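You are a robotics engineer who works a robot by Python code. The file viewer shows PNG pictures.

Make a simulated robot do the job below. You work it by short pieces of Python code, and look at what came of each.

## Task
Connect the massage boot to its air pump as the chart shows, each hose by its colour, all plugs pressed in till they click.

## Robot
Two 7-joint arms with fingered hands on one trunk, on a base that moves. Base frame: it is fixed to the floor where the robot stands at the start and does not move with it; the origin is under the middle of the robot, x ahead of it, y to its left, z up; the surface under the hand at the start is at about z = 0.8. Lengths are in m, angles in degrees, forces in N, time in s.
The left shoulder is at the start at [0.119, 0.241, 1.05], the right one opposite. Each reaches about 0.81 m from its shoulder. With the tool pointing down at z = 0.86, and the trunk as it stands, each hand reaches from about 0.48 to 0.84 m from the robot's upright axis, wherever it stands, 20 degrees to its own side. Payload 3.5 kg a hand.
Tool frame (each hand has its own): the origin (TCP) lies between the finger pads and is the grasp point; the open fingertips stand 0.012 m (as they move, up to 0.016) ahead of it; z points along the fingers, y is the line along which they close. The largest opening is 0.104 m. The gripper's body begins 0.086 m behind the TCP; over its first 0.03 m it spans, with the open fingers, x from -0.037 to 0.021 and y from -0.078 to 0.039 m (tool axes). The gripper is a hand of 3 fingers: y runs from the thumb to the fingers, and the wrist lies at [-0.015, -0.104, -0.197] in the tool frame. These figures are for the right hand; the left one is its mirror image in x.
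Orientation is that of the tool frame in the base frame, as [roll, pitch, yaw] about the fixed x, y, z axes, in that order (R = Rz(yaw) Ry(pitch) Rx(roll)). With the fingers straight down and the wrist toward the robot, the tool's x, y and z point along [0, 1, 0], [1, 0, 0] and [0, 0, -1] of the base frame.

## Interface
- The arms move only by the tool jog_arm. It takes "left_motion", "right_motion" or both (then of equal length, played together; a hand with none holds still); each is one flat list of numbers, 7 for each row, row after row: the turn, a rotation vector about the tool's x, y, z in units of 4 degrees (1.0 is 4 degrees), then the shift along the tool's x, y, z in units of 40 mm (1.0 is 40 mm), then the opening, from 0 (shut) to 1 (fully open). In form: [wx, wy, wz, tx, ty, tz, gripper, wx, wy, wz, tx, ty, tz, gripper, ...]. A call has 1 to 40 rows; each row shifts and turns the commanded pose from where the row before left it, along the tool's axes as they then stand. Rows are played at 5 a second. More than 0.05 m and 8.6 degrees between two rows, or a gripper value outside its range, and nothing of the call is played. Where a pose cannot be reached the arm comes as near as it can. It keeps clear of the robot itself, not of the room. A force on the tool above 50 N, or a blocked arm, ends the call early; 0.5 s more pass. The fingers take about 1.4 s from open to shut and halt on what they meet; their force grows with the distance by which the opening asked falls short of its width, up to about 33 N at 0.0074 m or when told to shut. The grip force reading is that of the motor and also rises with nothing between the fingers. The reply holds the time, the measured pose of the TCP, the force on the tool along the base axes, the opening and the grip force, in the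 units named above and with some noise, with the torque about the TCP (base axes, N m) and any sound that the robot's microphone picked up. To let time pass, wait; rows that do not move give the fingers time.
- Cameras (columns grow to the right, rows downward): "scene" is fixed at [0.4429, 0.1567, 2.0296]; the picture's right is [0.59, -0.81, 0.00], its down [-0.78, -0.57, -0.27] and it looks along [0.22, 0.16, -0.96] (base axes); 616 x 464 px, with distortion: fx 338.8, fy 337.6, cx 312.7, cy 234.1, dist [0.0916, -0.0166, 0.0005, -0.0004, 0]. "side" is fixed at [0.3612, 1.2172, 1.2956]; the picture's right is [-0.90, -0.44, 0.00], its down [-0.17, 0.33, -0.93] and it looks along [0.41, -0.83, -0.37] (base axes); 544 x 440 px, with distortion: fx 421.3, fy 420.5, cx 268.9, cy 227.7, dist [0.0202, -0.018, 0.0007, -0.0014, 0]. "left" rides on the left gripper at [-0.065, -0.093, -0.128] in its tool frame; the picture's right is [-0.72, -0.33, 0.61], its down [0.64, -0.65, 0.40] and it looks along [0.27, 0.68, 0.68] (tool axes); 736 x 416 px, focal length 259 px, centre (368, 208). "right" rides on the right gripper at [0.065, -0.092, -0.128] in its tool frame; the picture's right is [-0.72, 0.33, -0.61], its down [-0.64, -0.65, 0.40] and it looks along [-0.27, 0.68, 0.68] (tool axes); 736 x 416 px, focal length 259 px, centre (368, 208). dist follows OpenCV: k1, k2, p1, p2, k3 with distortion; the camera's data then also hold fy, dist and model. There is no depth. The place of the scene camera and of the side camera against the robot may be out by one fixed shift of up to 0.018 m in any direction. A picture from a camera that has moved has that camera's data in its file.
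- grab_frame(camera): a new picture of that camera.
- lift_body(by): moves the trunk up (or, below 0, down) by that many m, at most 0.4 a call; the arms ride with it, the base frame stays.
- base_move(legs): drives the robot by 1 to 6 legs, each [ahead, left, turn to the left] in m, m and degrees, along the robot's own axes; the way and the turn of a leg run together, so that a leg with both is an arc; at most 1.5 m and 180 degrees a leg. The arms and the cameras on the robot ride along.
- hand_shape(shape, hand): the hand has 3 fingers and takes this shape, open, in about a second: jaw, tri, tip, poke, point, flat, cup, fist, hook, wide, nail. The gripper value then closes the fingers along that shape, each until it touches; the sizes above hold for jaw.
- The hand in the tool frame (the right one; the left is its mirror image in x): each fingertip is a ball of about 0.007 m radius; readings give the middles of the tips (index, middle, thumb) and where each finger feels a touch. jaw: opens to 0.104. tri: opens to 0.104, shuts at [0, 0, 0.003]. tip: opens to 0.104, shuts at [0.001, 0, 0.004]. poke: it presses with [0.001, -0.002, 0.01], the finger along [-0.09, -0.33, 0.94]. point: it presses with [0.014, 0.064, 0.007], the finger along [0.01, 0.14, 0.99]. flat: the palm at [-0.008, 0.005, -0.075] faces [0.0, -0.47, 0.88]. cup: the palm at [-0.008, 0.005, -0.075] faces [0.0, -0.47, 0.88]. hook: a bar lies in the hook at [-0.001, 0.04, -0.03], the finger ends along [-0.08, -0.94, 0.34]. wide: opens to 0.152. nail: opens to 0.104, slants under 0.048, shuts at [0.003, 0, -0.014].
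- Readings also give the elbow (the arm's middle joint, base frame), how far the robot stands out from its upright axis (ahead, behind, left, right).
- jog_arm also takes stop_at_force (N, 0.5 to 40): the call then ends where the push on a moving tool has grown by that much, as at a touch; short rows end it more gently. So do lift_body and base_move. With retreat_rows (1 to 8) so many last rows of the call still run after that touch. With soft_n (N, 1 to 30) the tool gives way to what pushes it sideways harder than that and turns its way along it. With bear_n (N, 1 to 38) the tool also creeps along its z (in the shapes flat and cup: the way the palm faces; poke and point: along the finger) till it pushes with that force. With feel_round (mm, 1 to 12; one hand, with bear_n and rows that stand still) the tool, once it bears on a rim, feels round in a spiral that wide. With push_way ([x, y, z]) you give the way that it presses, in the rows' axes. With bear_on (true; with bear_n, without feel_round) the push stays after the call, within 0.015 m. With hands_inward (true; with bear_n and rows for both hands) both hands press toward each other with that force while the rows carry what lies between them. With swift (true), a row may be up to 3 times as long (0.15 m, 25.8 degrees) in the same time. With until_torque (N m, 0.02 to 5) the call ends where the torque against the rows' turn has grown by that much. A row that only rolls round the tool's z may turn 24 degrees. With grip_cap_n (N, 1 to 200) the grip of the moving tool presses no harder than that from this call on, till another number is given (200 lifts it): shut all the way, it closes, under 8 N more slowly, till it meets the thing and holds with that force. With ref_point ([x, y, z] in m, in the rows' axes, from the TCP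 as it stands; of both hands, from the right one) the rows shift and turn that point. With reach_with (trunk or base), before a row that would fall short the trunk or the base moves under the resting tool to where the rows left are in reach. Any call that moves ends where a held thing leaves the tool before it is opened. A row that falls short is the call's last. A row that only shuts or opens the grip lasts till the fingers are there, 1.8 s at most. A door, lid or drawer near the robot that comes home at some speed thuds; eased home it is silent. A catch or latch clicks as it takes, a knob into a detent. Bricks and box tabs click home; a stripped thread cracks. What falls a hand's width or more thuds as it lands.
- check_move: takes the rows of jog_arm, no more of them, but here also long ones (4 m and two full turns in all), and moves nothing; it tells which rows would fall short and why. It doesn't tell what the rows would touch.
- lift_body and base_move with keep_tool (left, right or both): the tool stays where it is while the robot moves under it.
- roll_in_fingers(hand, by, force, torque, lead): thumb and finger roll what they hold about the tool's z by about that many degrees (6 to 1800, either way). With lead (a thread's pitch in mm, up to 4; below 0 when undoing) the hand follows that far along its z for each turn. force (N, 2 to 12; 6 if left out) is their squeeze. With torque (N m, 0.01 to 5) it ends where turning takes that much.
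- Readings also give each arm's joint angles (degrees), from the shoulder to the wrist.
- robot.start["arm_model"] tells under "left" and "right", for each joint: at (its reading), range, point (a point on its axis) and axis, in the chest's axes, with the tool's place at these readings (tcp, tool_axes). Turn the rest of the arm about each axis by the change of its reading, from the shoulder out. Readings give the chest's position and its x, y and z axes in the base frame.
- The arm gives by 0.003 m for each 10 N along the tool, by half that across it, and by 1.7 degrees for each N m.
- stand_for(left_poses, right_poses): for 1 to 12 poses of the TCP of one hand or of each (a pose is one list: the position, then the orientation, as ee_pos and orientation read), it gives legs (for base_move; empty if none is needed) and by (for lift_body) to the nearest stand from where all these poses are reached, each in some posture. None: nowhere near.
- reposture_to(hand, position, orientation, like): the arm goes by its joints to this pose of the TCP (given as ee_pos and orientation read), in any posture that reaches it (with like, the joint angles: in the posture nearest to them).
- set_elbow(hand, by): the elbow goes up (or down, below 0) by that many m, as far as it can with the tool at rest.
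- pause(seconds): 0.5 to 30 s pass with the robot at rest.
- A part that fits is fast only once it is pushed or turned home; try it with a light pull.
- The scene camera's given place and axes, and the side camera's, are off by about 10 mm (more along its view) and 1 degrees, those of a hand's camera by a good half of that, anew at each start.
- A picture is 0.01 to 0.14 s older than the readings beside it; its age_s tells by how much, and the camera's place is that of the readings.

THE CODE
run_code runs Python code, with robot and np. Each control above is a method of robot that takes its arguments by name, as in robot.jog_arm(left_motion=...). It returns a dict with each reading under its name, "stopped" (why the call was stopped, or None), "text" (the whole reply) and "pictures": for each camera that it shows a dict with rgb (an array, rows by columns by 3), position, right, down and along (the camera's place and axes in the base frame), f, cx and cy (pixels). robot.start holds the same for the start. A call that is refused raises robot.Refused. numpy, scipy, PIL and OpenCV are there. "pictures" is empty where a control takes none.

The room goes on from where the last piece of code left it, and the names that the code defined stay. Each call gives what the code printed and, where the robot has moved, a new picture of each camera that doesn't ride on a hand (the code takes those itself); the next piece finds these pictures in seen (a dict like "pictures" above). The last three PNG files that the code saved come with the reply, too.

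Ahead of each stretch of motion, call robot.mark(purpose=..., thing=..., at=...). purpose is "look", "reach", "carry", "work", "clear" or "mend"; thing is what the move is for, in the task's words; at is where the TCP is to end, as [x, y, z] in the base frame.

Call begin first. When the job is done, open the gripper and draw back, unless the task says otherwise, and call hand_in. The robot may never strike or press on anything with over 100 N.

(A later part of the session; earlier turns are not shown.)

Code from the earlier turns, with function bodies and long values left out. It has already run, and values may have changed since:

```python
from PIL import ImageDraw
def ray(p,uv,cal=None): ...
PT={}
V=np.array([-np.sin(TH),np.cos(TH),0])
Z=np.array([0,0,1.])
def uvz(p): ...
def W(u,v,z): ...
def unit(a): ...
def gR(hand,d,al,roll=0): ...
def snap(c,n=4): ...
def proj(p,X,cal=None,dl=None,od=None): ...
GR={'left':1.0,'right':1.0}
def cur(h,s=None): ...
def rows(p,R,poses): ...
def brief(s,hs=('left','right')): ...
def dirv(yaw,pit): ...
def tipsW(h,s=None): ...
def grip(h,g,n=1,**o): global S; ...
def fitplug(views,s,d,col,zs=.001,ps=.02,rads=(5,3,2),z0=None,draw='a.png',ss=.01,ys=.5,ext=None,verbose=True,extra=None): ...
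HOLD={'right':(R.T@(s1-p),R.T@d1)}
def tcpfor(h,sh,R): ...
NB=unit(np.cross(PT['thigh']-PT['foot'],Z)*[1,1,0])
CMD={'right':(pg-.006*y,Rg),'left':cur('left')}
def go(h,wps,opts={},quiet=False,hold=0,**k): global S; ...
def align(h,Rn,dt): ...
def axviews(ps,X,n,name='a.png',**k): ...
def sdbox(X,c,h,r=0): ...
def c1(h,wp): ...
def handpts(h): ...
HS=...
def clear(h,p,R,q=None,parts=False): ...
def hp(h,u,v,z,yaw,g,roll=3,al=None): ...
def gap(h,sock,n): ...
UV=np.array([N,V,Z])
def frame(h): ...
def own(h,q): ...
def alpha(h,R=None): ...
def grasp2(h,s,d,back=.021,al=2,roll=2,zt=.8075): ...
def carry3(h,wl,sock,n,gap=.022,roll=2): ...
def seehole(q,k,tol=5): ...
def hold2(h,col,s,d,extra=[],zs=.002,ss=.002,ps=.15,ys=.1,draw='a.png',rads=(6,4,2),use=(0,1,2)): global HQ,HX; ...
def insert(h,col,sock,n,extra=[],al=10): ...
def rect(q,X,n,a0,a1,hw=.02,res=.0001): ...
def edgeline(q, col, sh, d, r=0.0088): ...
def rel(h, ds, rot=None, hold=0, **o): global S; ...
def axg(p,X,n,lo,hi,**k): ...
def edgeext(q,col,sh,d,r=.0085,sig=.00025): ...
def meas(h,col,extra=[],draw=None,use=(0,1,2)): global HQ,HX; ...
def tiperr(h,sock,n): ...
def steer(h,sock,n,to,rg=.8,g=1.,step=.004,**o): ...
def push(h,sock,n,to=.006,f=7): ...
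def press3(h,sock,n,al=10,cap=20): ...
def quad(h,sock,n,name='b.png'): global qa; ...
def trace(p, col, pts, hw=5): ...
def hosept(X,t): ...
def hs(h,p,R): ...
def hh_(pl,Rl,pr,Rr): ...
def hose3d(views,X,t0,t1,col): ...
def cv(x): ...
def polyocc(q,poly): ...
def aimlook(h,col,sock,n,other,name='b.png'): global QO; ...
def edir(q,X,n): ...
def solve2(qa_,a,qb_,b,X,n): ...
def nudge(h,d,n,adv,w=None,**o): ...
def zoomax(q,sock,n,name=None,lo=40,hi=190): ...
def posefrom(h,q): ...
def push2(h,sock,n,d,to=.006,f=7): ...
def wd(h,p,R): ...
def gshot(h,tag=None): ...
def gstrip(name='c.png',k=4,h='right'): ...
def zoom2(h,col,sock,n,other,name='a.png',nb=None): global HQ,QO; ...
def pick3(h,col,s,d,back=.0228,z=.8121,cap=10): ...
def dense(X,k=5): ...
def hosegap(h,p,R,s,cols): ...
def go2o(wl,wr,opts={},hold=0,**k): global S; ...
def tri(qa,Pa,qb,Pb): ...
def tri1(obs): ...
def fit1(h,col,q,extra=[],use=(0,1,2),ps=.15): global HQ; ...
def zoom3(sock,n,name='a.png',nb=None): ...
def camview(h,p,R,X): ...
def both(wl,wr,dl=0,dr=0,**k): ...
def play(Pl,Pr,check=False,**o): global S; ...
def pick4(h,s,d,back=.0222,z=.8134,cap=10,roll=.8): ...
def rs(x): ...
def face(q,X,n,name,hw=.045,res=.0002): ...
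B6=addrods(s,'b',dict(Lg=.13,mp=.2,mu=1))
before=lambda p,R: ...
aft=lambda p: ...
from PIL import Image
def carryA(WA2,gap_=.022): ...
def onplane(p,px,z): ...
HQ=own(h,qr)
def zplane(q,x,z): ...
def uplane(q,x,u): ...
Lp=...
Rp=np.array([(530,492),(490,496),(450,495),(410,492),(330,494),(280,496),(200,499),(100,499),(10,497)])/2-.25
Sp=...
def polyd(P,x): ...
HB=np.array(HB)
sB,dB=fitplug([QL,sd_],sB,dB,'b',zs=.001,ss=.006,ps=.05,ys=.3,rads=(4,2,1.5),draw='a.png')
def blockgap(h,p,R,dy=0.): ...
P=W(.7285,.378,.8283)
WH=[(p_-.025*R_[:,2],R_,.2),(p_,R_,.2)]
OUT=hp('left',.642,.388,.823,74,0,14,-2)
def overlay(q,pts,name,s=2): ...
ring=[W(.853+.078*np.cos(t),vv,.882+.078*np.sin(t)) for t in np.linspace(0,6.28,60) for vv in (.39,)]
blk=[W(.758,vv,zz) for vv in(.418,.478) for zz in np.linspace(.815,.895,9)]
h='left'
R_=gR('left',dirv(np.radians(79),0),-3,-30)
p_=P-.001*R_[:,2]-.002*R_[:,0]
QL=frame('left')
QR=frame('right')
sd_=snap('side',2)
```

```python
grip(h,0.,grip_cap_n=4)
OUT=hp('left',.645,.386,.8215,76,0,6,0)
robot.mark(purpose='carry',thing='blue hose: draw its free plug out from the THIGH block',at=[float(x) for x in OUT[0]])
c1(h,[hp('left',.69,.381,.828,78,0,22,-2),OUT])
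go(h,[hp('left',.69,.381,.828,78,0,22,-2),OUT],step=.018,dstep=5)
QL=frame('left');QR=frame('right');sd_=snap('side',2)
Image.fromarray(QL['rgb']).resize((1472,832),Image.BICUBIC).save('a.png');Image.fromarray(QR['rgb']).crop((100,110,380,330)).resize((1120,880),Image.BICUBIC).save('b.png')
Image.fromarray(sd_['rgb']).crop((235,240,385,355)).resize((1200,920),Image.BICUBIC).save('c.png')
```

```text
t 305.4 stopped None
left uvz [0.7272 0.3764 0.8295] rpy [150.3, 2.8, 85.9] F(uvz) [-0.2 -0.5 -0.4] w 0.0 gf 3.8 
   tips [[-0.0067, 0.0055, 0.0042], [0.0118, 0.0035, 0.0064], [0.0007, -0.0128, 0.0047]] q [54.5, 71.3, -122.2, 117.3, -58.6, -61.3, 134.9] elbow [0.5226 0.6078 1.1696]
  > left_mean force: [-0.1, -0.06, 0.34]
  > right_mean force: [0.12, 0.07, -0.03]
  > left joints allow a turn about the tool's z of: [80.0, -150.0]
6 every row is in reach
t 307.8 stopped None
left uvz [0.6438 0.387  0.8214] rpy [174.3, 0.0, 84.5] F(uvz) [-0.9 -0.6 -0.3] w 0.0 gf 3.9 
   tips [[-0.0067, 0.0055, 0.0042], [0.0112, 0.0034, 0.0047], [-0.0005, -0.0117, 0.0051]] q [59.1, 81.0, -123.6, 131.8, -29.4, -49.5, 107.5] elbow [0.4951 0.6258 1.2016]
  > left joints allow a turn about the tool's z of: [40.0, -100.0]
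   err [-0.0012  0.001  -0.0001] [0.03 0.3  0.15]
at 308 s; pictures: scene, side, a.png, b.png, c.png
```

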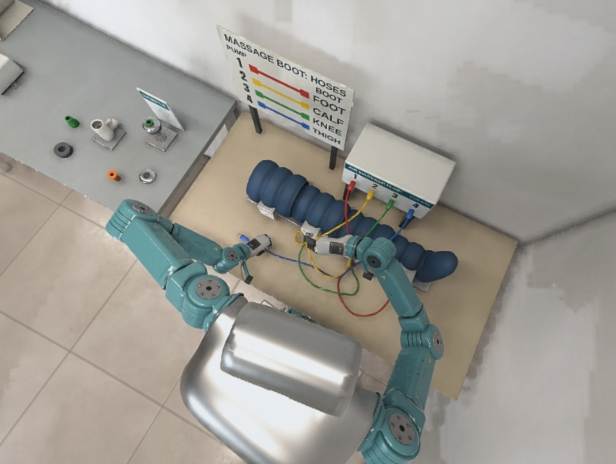

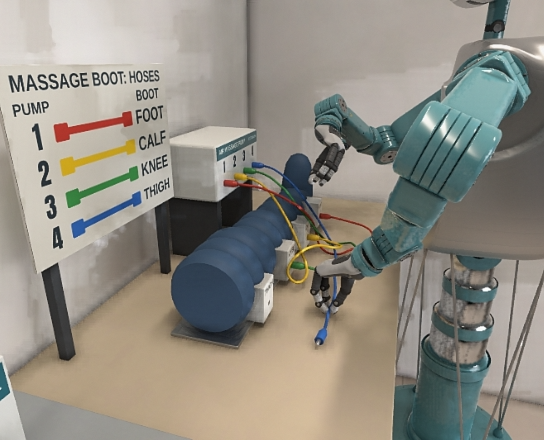

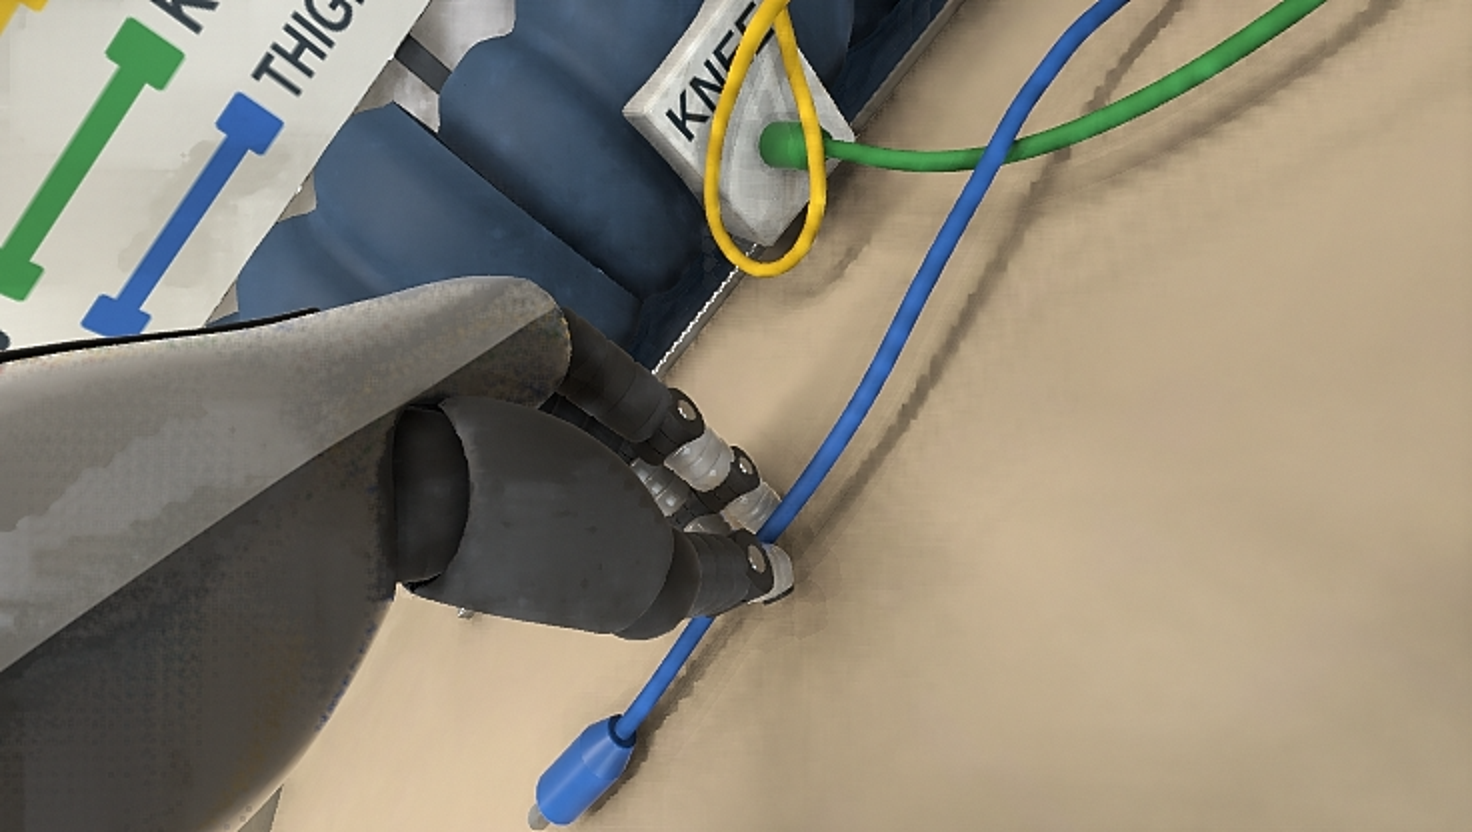

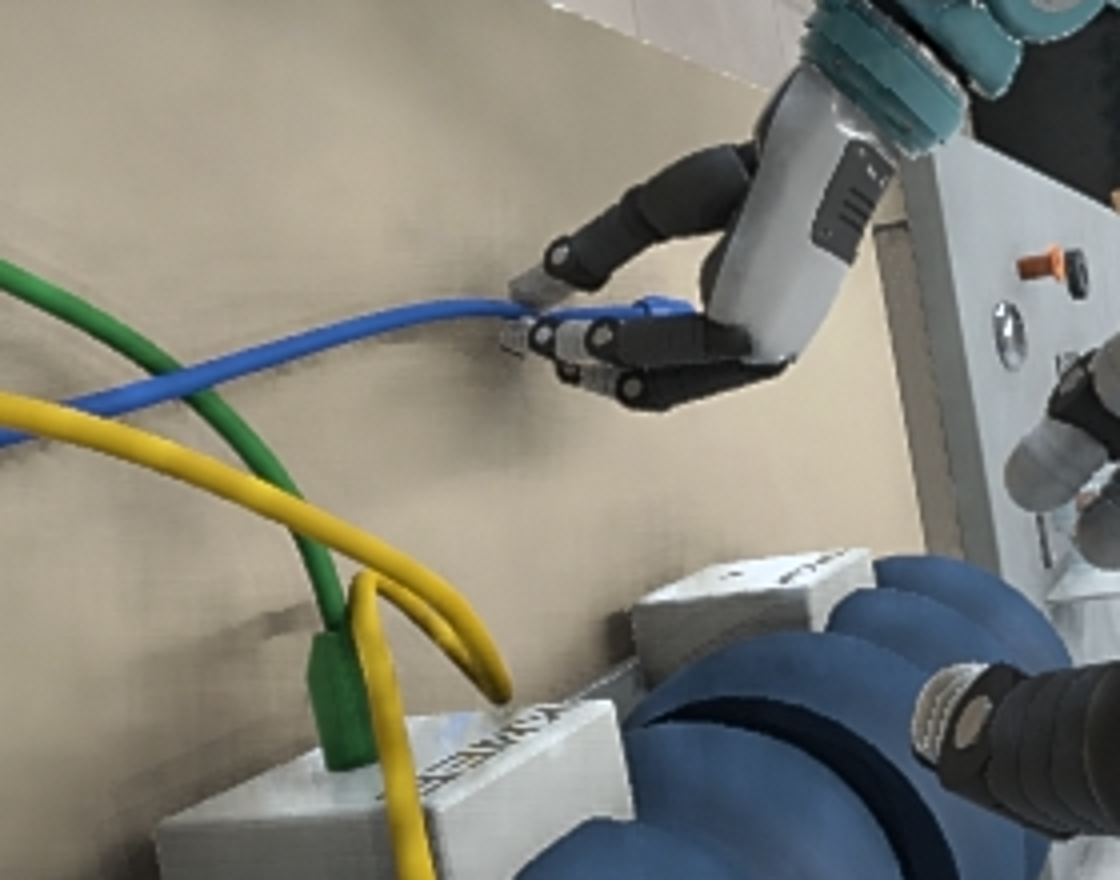

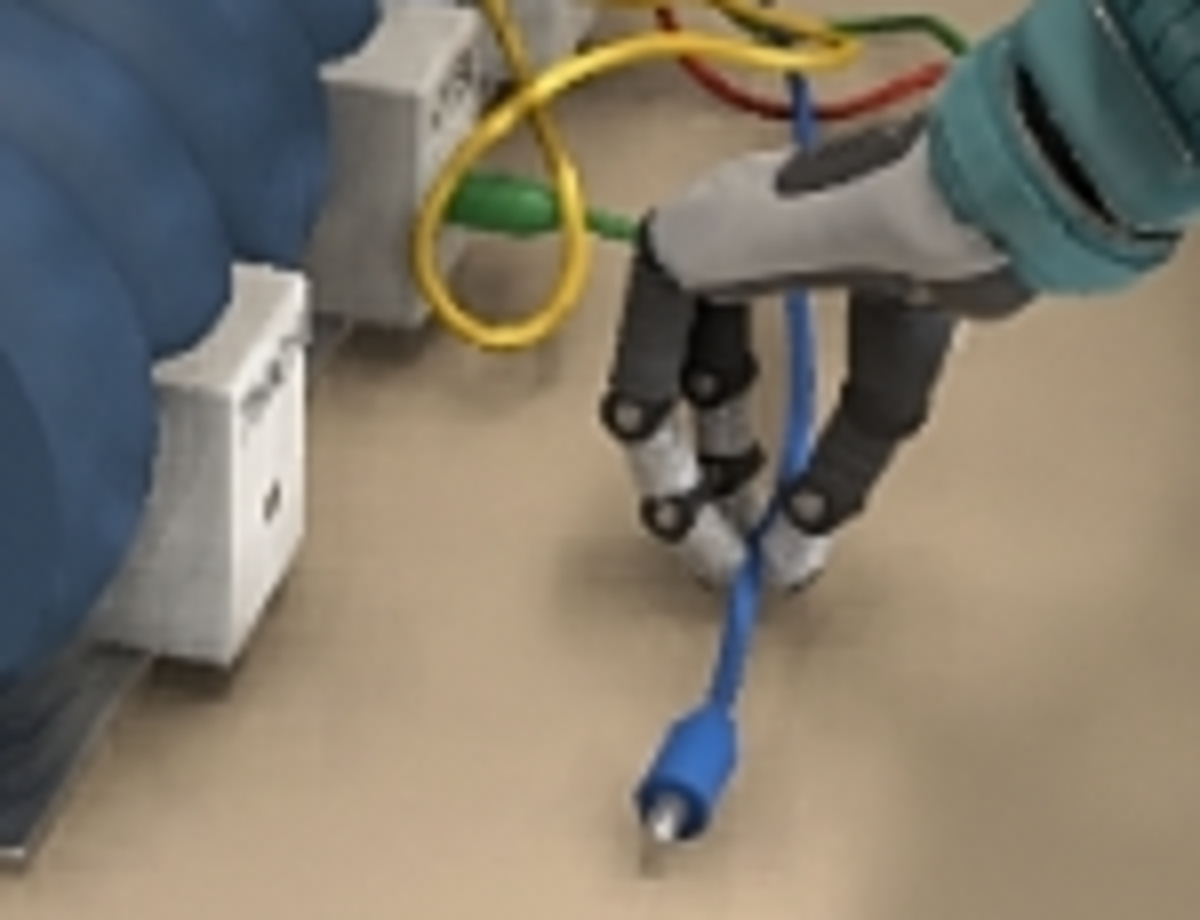

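```python
robot.mark(purpose='clear',thing='blue hose',at=[float(x) for x in cur(h)[0]])
grip(h,.28)
QL=frame('left');QR=frame('right');sd_=snap('side',3)
Image.fromarray(QL['rgb']).resize((1472,832),Image.BICUBIC).save('b.png')
Image.fromarray(sd_['rgb']).crop((235,240,385,355)).resize((1200,920),Image.BICUBIC).save('c.png')
s0=zplane(QL,(555/2,805/2),.809);t0=zplane(QL,(622/2,730/2),.811);print(uvz(s0),uvz(t0))
sB,dB=fitplug([QL,sd_],s0,unit(s0-t0),'b',zs=.001,ss=.006,ps=.08,ys=.3,rads=(10,6,3,1.5),draw='a.png')
```

```text
t 308.8 stopped None
left uvz [0.644  0.3871 0.8215] rpy [174.3, 0.1, 84.5] F(uvz) [ 0.1  0.7 -0.3] w 0.0286 gf 0.0 
   tips [[-0.0056, 0.022, 0.0037], [0.011, 0.0212, 0.0037], [-0.0006, -0.0236, 0.0029]] q [59.1, 81.0, -123.5, 131.8, -29.5, -49.5, 107.5] elbow [0.4951 0.6258 1.2016]
  > left_mean force: [0.27, -0.03, 0.09]
  > right_mean force: [0.15, -0.18, 0.01]
  > left joints allow a turn about the tool's z of: [40.0, -100.0]
[0.643  0.4981 0.809 ] [0.6405 0.461  0.811 ]
shoulder [0.6475 0.4892 0.8093] yaw 88.4 pitch -5.3 sd [0.0004 0.0005 0.0004] [1.3 1.2] n [78, 20] rms 0.34
at 309 s; pictures: scene, side, b.png, c.png, a.png
```

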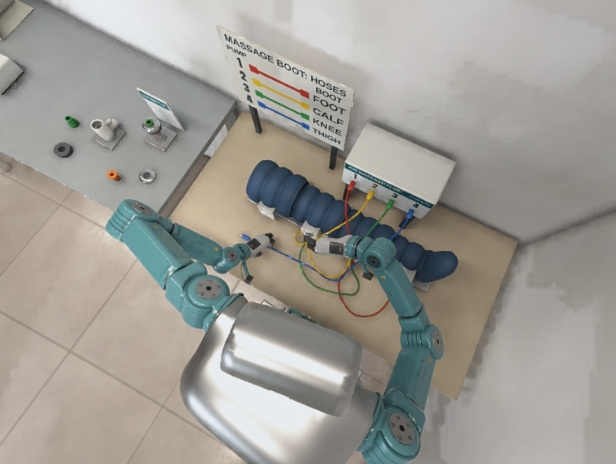

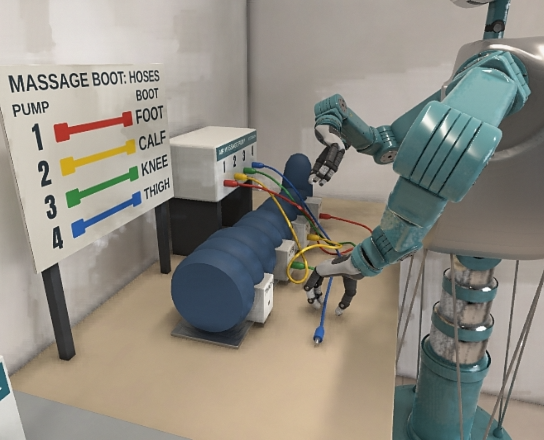

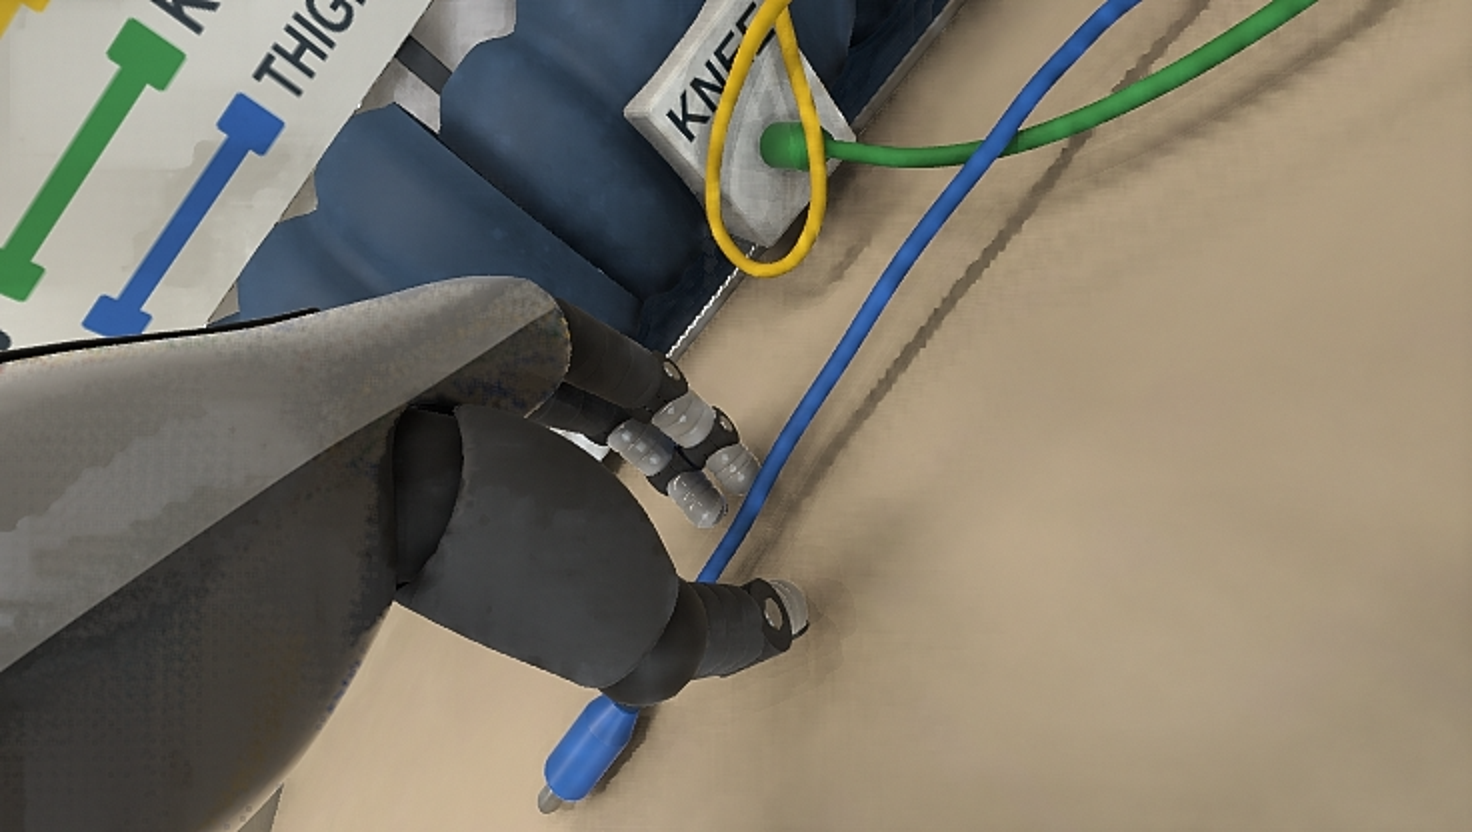

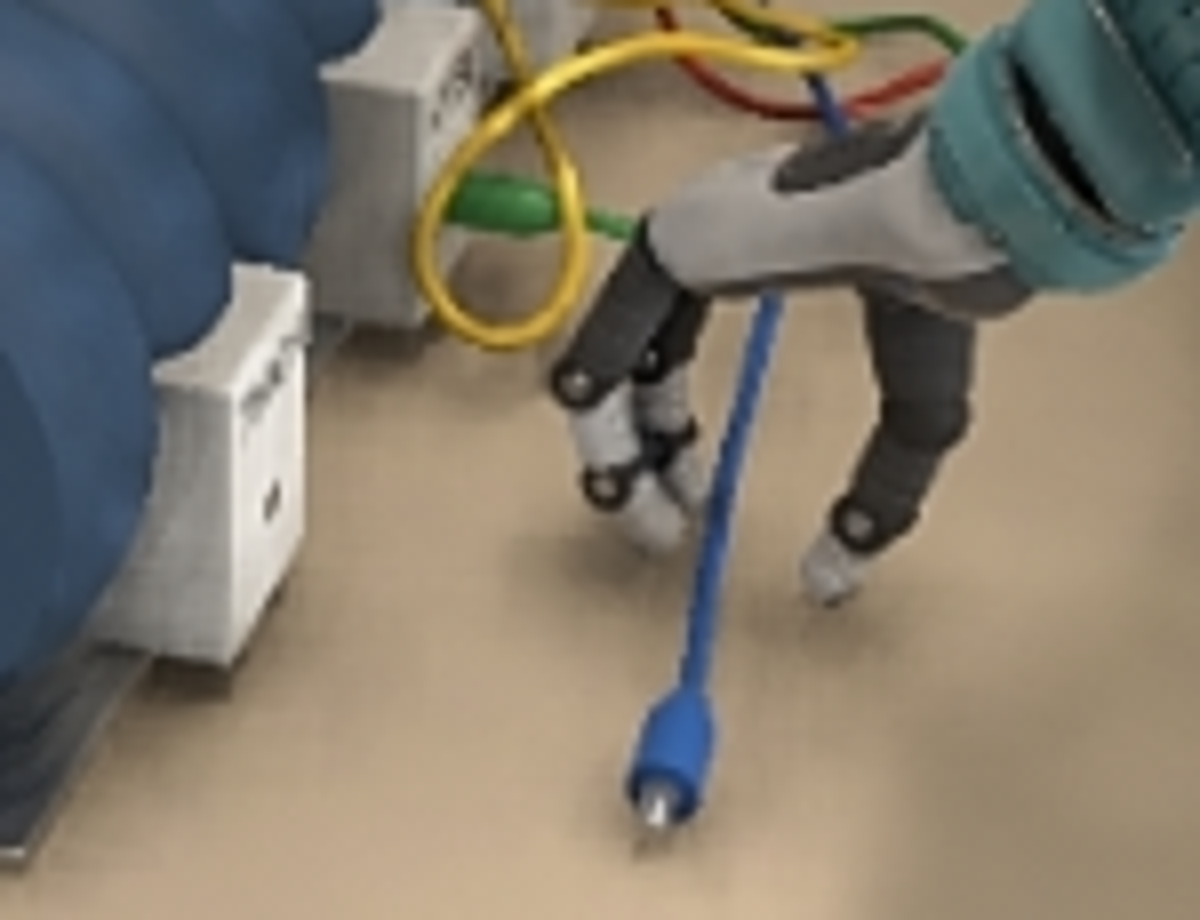

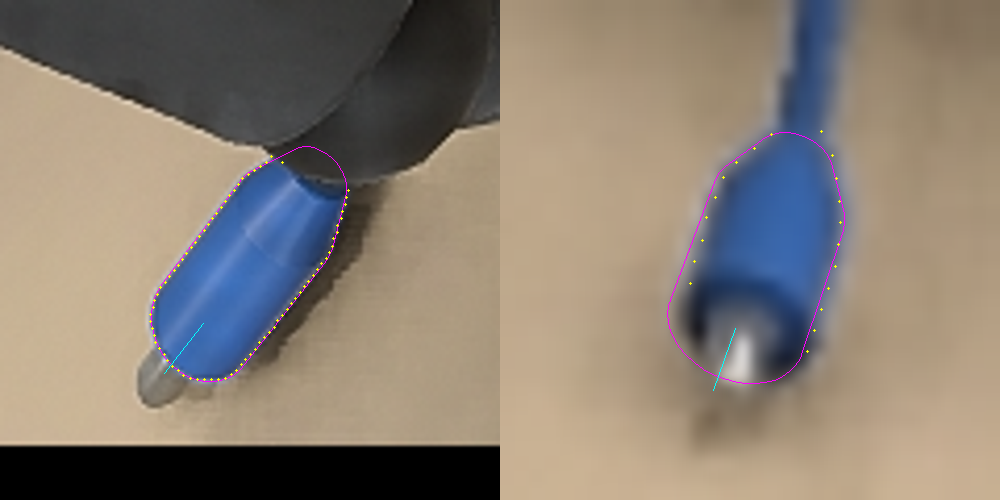

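```python
dd=dirv(np.radians(90.5),0)
pg,Rg=grasp2(h,sB,dd,back=.0218,al=0,roll=.8);pg[2]=.8146
robot.mark(purpose='reach',thing='blue hose plug for the THIGH socket',at=[float(x) for x in pg])
mid=(W(.6505,.43,.819),gR(h,dirv(np.radians(87),0),0,-2.5),.28)
c1(h,[mid,(pg,Rg,.28)])
go(h,[mid,(pg,Rg,.28)],step=.02,dstep=5)
print('tips z',[round(float(t[2]),4) for t in tipsW(h)])
q=frame(h);sd_=snap('side',3);QR=frame('right')
s1,d1=fitplug([own(h,q),sd_],sB,dB,'b',zs=.001,ss=.003,ps=.06,ys=.1,rads=(8,4,2),draw='a.png')
p,R=cur(h);print(R.T@(s1-p),R.T@d1,uvz(s1),uvz(d1))
```

```text
5 every row is in reach
t 310.7 stopped None
left uvz [0.6473 0.4689 0.8148] rpy [179.0, 0.0, 98.9] F(uvz) [ 0.1 -0.3 -0.2] w 0.0289 gf 0.1 
   tips [[-0.0056, 0.022, 0.0037], [0.011, 0.0212, 0.0037], [-0.0006, -0.0236, 0.0029]] q [59.1, 88.9, -120.3, 126.7, -20.4, -43.8, 111.8] elbow [0.4596 0.6385 1.2301]
  > left joints allow a turn about the tool's z of: [300.0, -100.0]
   err [-0.0004  0.0015  0.0002] [ 0.03 -0.2   0.05]
tips z [0.8115, 0.8115, 0.8115]
shoulder [0.6471 0.4897 0.81  ] yaw 90.8 pitch -5.1 sd [0.0004 0.0003 0.0005] [1.3 1.6] n [65, 23] rms 0.38
[ 0.0208 -0.      0.0048] [ 0.9961 -0.0062  0.0883] [0.6471 0.4897 0.81  ] [-0.0142  0.996  -0.0884]
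at 311 s; pictures: scene, side, a.png
```

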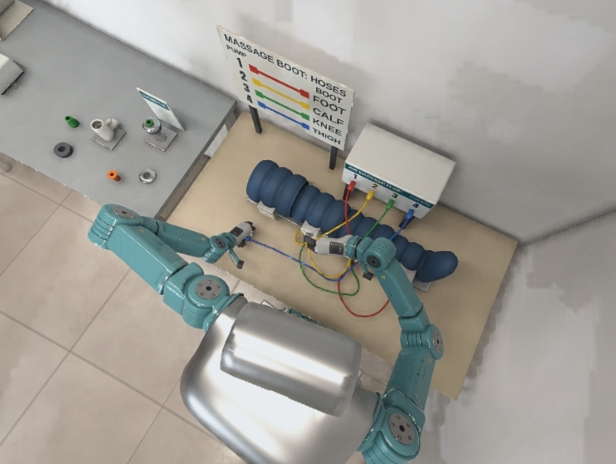

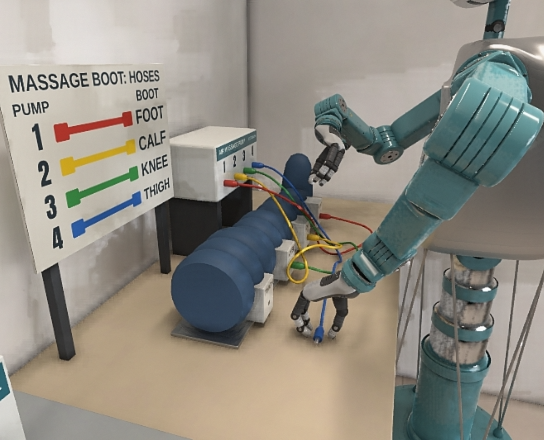

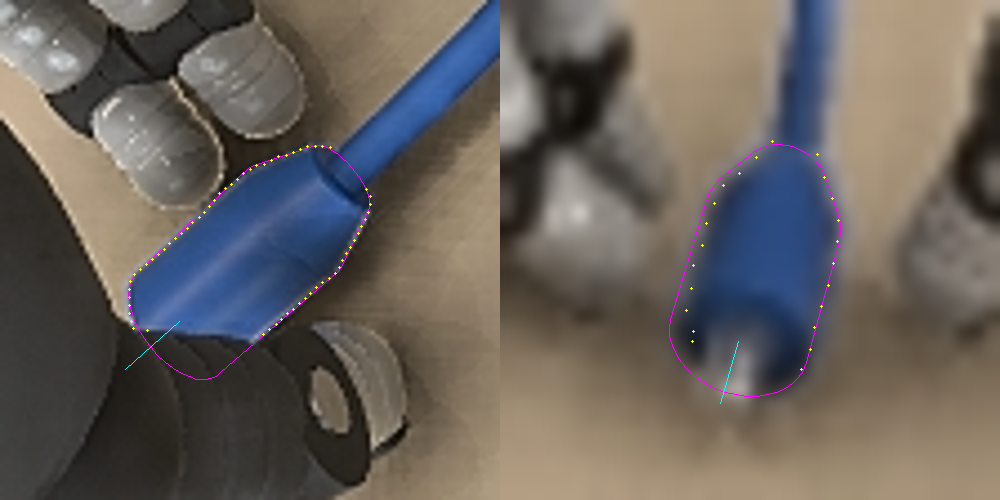

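```python
p,R=cur(h);d_=-.0011*unit(d1*[1,1,0])-.0012*Z
S=robot.jog_arm(left_motion=[0,0,0]+[float(x) for x in R.T@d_/.04]+[.28]+[0,0,0,0,0,0,0.],grip_cap_n=9);GR[h]=0.;brief(S,[h]);CMD[h]=cur(h)
print('tips z',[round(float(t[2]),4) for t in tipsW(h)])
sg,dg=hold2(h,'b',s1,d1,use=(0,1,2),zs=.001,ps=.06,extra=['side'])
```

```text
t 312.0 stopped None
left uvz [0.6476 0.4673 0.8132] rpy [179.0, 0.0, 98.9] F(uvz) [-0.   0.4  0.1] w 0.0121 gf 6.4 
   tips [[-0.0064, 0.0135, 0.0042], [0.011, 0.0144, 0.0039], [0.0003, -0.0151, 0.0023]] q [59.1, 88.5, -120.3, 126.6, -20.4, -44.1, 111.8] elbow [0.4604 0.6418 1.2277]
  > left_touch: [[-0.0046, 0.0078, 0.0043], [0.0109, 0.0082, 0.0045], [-0.0001, -0.0085, 0.0032]]
  > left joints allow a turn about the tool's z of: [300.0, -100.0]
tips z [0.8092, 0.8096, 0.8106]
shoulder [0.6454 0.4893 0.809 ] yaw 95.9 pitch -5.2 sd [0.0005 0.0003 0.0006] [1.5 1.8] n [37, 23] rms 0.38
hold (array([ 0.022 , -0.002 ,  0.0042]), array([ 0.9916, -0.0942,  0.0882])) rel alpha 5.1 (behind shoulder, depth, touch depth) mm [(30.0, 2.6, -0.1), (12.0, 0.8, -0.6), (20.0, -0.1, -0.9)] w 0.0121
at 312 s; pictures: scene, side, a.png
```

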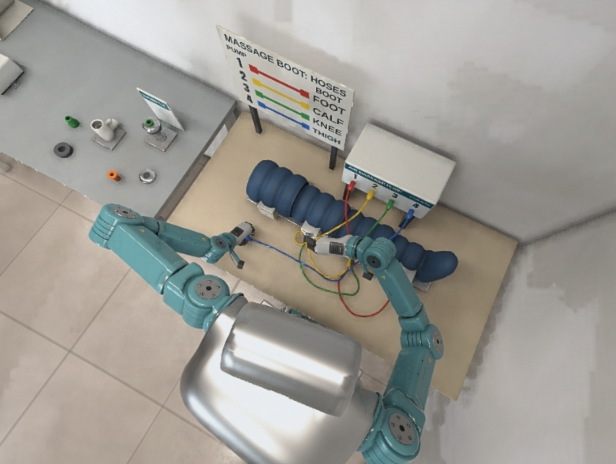

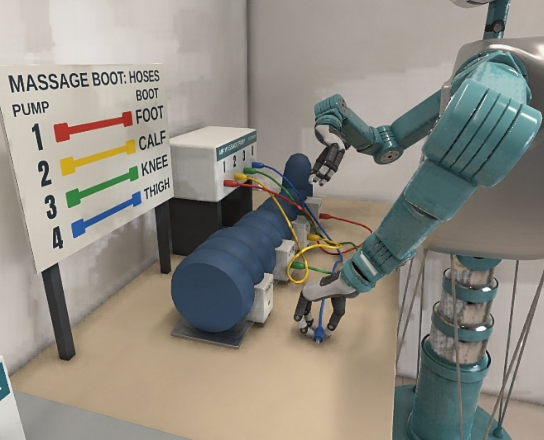

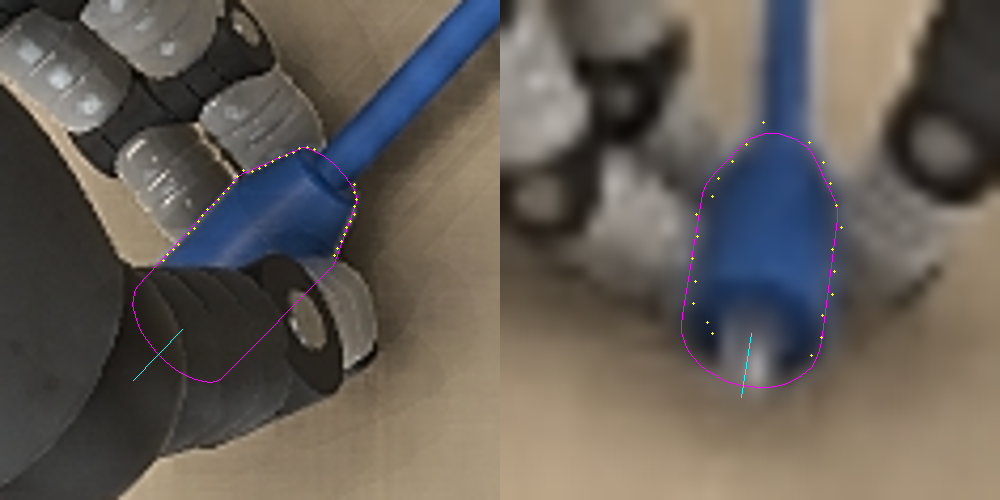

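```python
RT2=hp('right',.727,.335,.985,35,.3,15,34)
HOLD[h]=(HOLD[h][0],unit(HOLD[h][1]+np.array([0,.01,0])))
wl=carry3(h,[(.647,.491,.826,93,-3),(.675,.492,.845,55,0),(.712,.456,.845,12,1)],'thigh',NB,roll=0)
Ri=align(h,gR(h,NB,5,0),unit(NB+.012*Z-.03*V));wl[-1]=(tcpfor(h,PT['thigh']-.022*NB,Ri),Ri,0)
Pl,Pr=both(wl,[RT2],dr=4,step=.022,dstep=8)
print(len(Pl),[ (hh_(a[0],a[1],b[0],b[1])[0],round(hosegap('right',b[0],b[1],B6,['r','y','g']),3),blockgap(h,a[0],a[1],-.008)[0]) for a,b in zip(Pl,Pr)][::3],blockgap(h,*wl[-1][:2],-.008),np.round(clear('right',*RT2[:2]),3))
print(camview('right',*RT2[:2],PT['thigh']),uvz(wl[-1][0]),alpha(h,Ri))
r=dict(left_motion=rows(*CMD['left'],Pl),right_motion=rows(*CMD['right'],Pr));t=robot.check_move(**r)['text'].split('\n')[0];print(len(Pl),t)
if t.startswith('every') and min(hh_(a[0],a[1],b[0],b[1])[0] for a,b in zip(Pl,Pr))>.04:
    robot.mark(purpose='carry',thing='blue hose plug to the THIGH socket',at=[float(x) for x in wl[-1][0]])
    play(Pl,Pr,grip_cap_n=8)
    qr=gshot(h);QO=frame('right');sg,dg=fit1(h,'b',qr,use=(0,1,2))
    print('gap',gap(h,'thigh',NB),tiperr(h,'thigh',NB)[0].round(4),uvz(dg))
    zoom3('thigh',NB);axviews([HQ,QO],PT['thigh'],NB,'b.png',a0=-.07,a1=.01);gstrip(h=h,k=2)
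```

```text
16 [(np.float64(0.209), np.float64(0.103), np.float64(0.0605)), (np.float64(0.226), np.float64(0.103), np.float64(0.0497)), (np.float64(0.191), np.float64(0.103), np.float64(0.0436)), (np.float64(0.124), np.float64(0.108), np.float64(0.0404)), (np.float64(0.078), np.float64(0.1), np.float64(0.0365)), (np.float64(0.077), np.float64(0.1), np.float64(0.0269))] (np.float64(0.0269), 7, np.float64(0.0438), 3, np.float64(0.0309)) [0.192 0.062]
(array([0.687, 0.177, 1.03 ]), array([269., 269.]), np.float64(0.336), array([-0.  ,  0.57,  0.82])) [0.7136 0.4472 0.844 ] 5.762690677695351
16 every row is in reach
t 316.6 stopped None
left uvz [0.7137 0.4463 0.8445] rpy [180.0, -5.5, 1.9] F(uvz) [-0.1 -0.7 -0.1] w 0.0124 gf 5.5 
   tips [[-0.0059, 0.0136, 0.004], [0.0105, 0.0126, 0.0043], [-0.0012, -0.0139, 0.0026]] q [-63.2, 134.6, -6.9, 95.9, 34.6, 38.3, 11.5] elbow [0.6387 0.5338 1.3129]
right uvz [0.7268 0.3356 0.9856] rpy [161.9, 32.5, -146.6] F(uvz) [ 0.5 -0.3  0.2] w 0.0317 gf 0.1 
   tips [[0.0064, 0.0222, 0.0046], [-0.0107, 0.0235, 0.0039], [-0.0001, -0.0222, 0.003]] q [60.3, -8.2, -73.8, 76.2, -98.0, 44.9, 106.7] elbow [ 0.612  -0.0938  1.0945]
  > left_touch: [[-0.0051, 0.008, 0.004], [0.0113, 0.0067, 0.005], [0.0012, -0.009, 0.0033]]
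  > left joints allow a turn about the tool's z of: [30.0, -160.0]
  > right joints allow a turn about the tool's z of: [50.0, -50.0]
   edge: n 26 span -22.5..-10.0 mm, tip off -0.0 mm, mid off 0.2 mm, slope -0.4 deg, rms 0.04
shoulder [0.7362 0.4474 0.8413] yaw 3.7 pitch -1.7 sd [0.0004 0.0008 0.001 ] [2.2 2.6] n [28] rms 0.36
   turned 5.8 rel alpha 7.2 [(30.0, 2.5, 0.0), (14.0, 0.7, -0.7), (21.0, -0.1, -0.7)]
gap 0.021774730005246913 [ 0.0002 -0.0015  0.0012] [ 0.9974  0.0652 -0.0305]
at 317 s; pictures: scene, side, a.png, b.png, c.png
```

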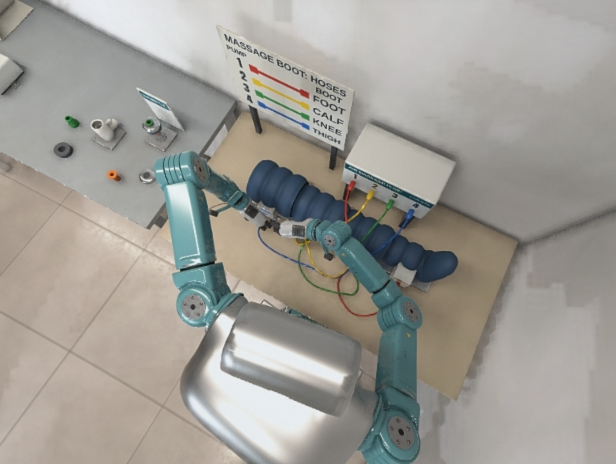

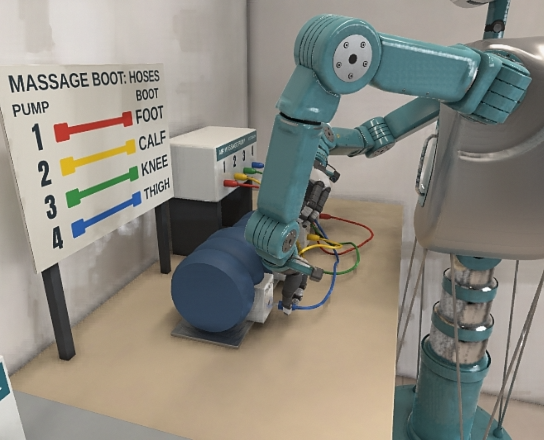

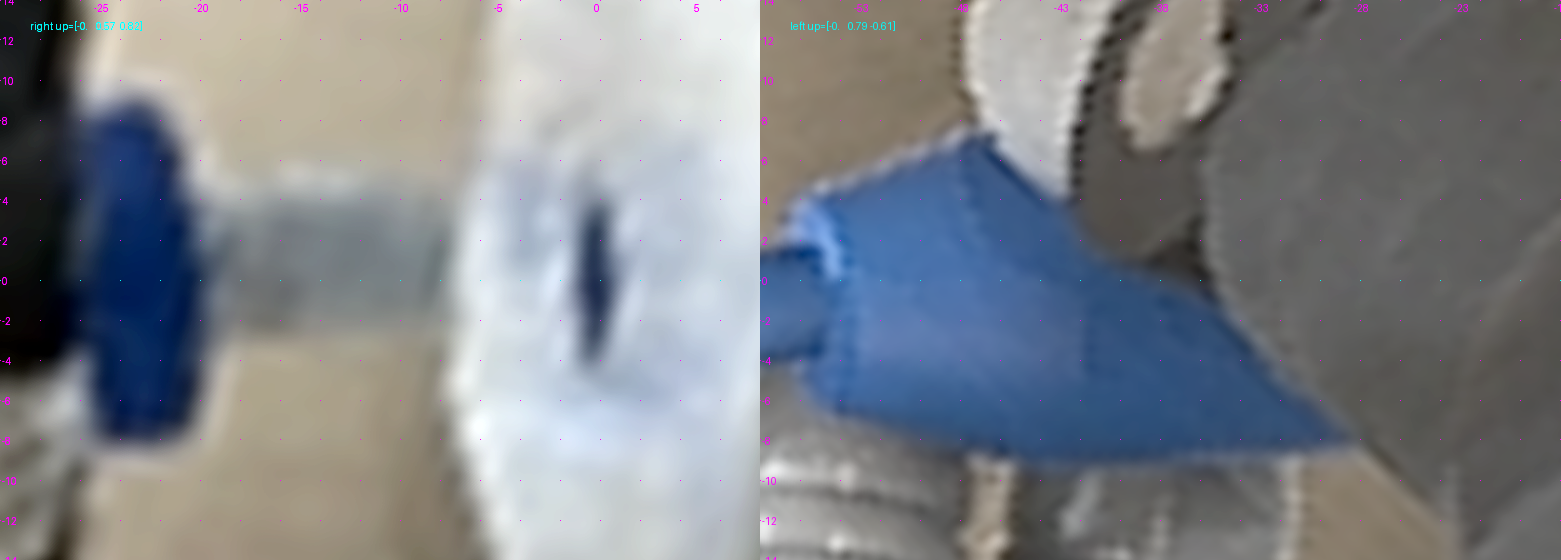

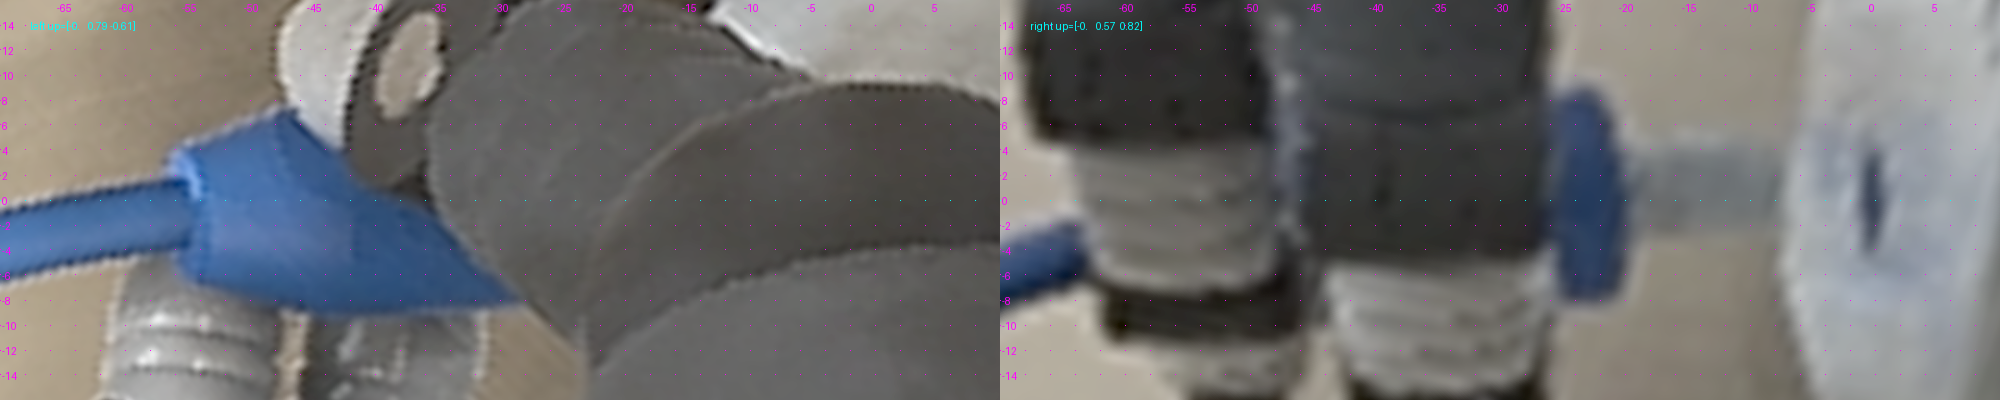

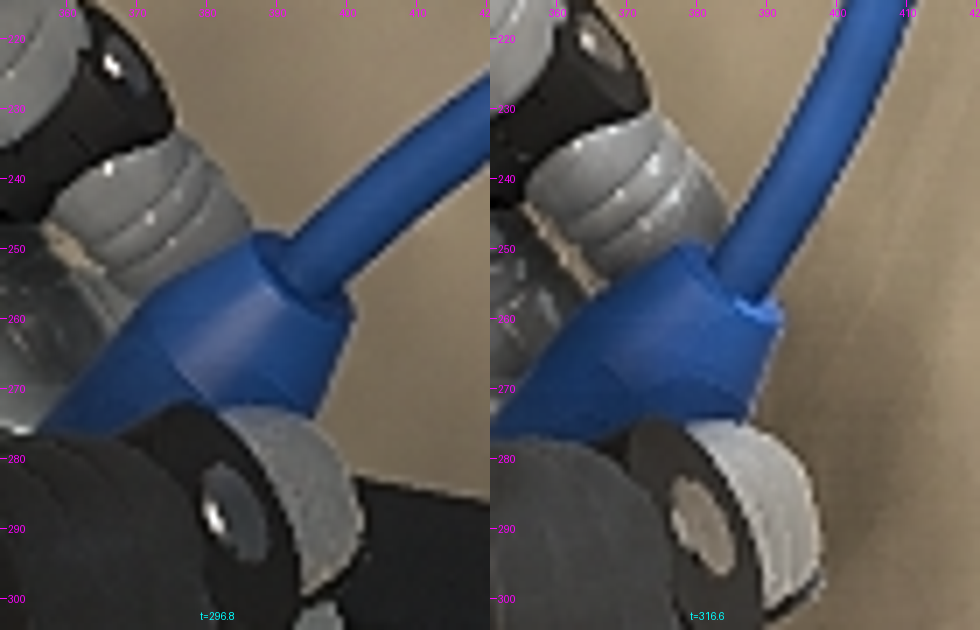

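```python
robot.mark(purpose='work',thing='blue hose plug into the THIGH socket',at=[float(x) for x in cur(h)[0]+.022*NB])
d=solve2(QO,-1.25,HQ,-1.9,PT['thigh'],NB);print(uvz(d))
nudge(h,d,NB,.003,w=-Z*np.radians(4.2))
qr=gshot(h);QO=frame('right');sg,dg=fit1(h,'b',qr,use=(0,1,2))
print('gap',gap(h,'thigh',NB),tiperr(h,'thigh',NB)[0].round(4),uvz(dg))
zoom3('thigh',NB);axviews([HQ,QO],PT['thigh'],NB,'b.png',a0=-.07,a1=.01);gstrip(h=h,k=2)
```

```text
[ 0.     -0.0023  0.0001]
t 317.3 stopped None
left uvz [0.7163 0.4484 0.8436] rpy [-179.9, -5.7, -2.2] F(uvz) [-0.1 -0.2  0.6] w 0.0124 gf 6.0 
   tips [[-0.0059, 0.0136, 0.004], [0.0105, 0.0126, 0.0043], [-0.0012, -0.0139, 0.0026]] q [-63.1, 134.5, -5.7, 94.3, 28.6, 40.0, 14.0] elbow [0.6406 0.5359 1.3055]
  > left_touch: [[-0.0043, 0.0086, 0.0039], [0.0089, 0.0074, 0.0033], [0.0015, -0.0086, 0.0028]]
  > left joints allow a turn about the tool's z of: [20.0, -50.0]
   moved [ 0.0026  0.0021 -0.0009]
   edge: n 26 span -22.5..-10.0 mm, tip off 0.6 mm, mid off 0.4 mm, slope 0.4 deg, rms 0.03
shoulder [0.7393 0.448  0.8405] yaw 0.7 pitch -0.3 sd [0.0004 0.0008 0.001 ] [2.2 2.7] n [30] rms 0.37
   turned 1.6 rel alpha 5.9 [(31.0, 1.8, 0.1), (15.0, 0.4, 1.0), (21.0, -0.6, -0.2)]
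gap 0.018670968406785556 [ 0.0002 -0.0013  0.0016] [ 0.9999  0.0122 -0.0054]
at 317 s; pictures: scene, side, a.png, b.png, c.png
```

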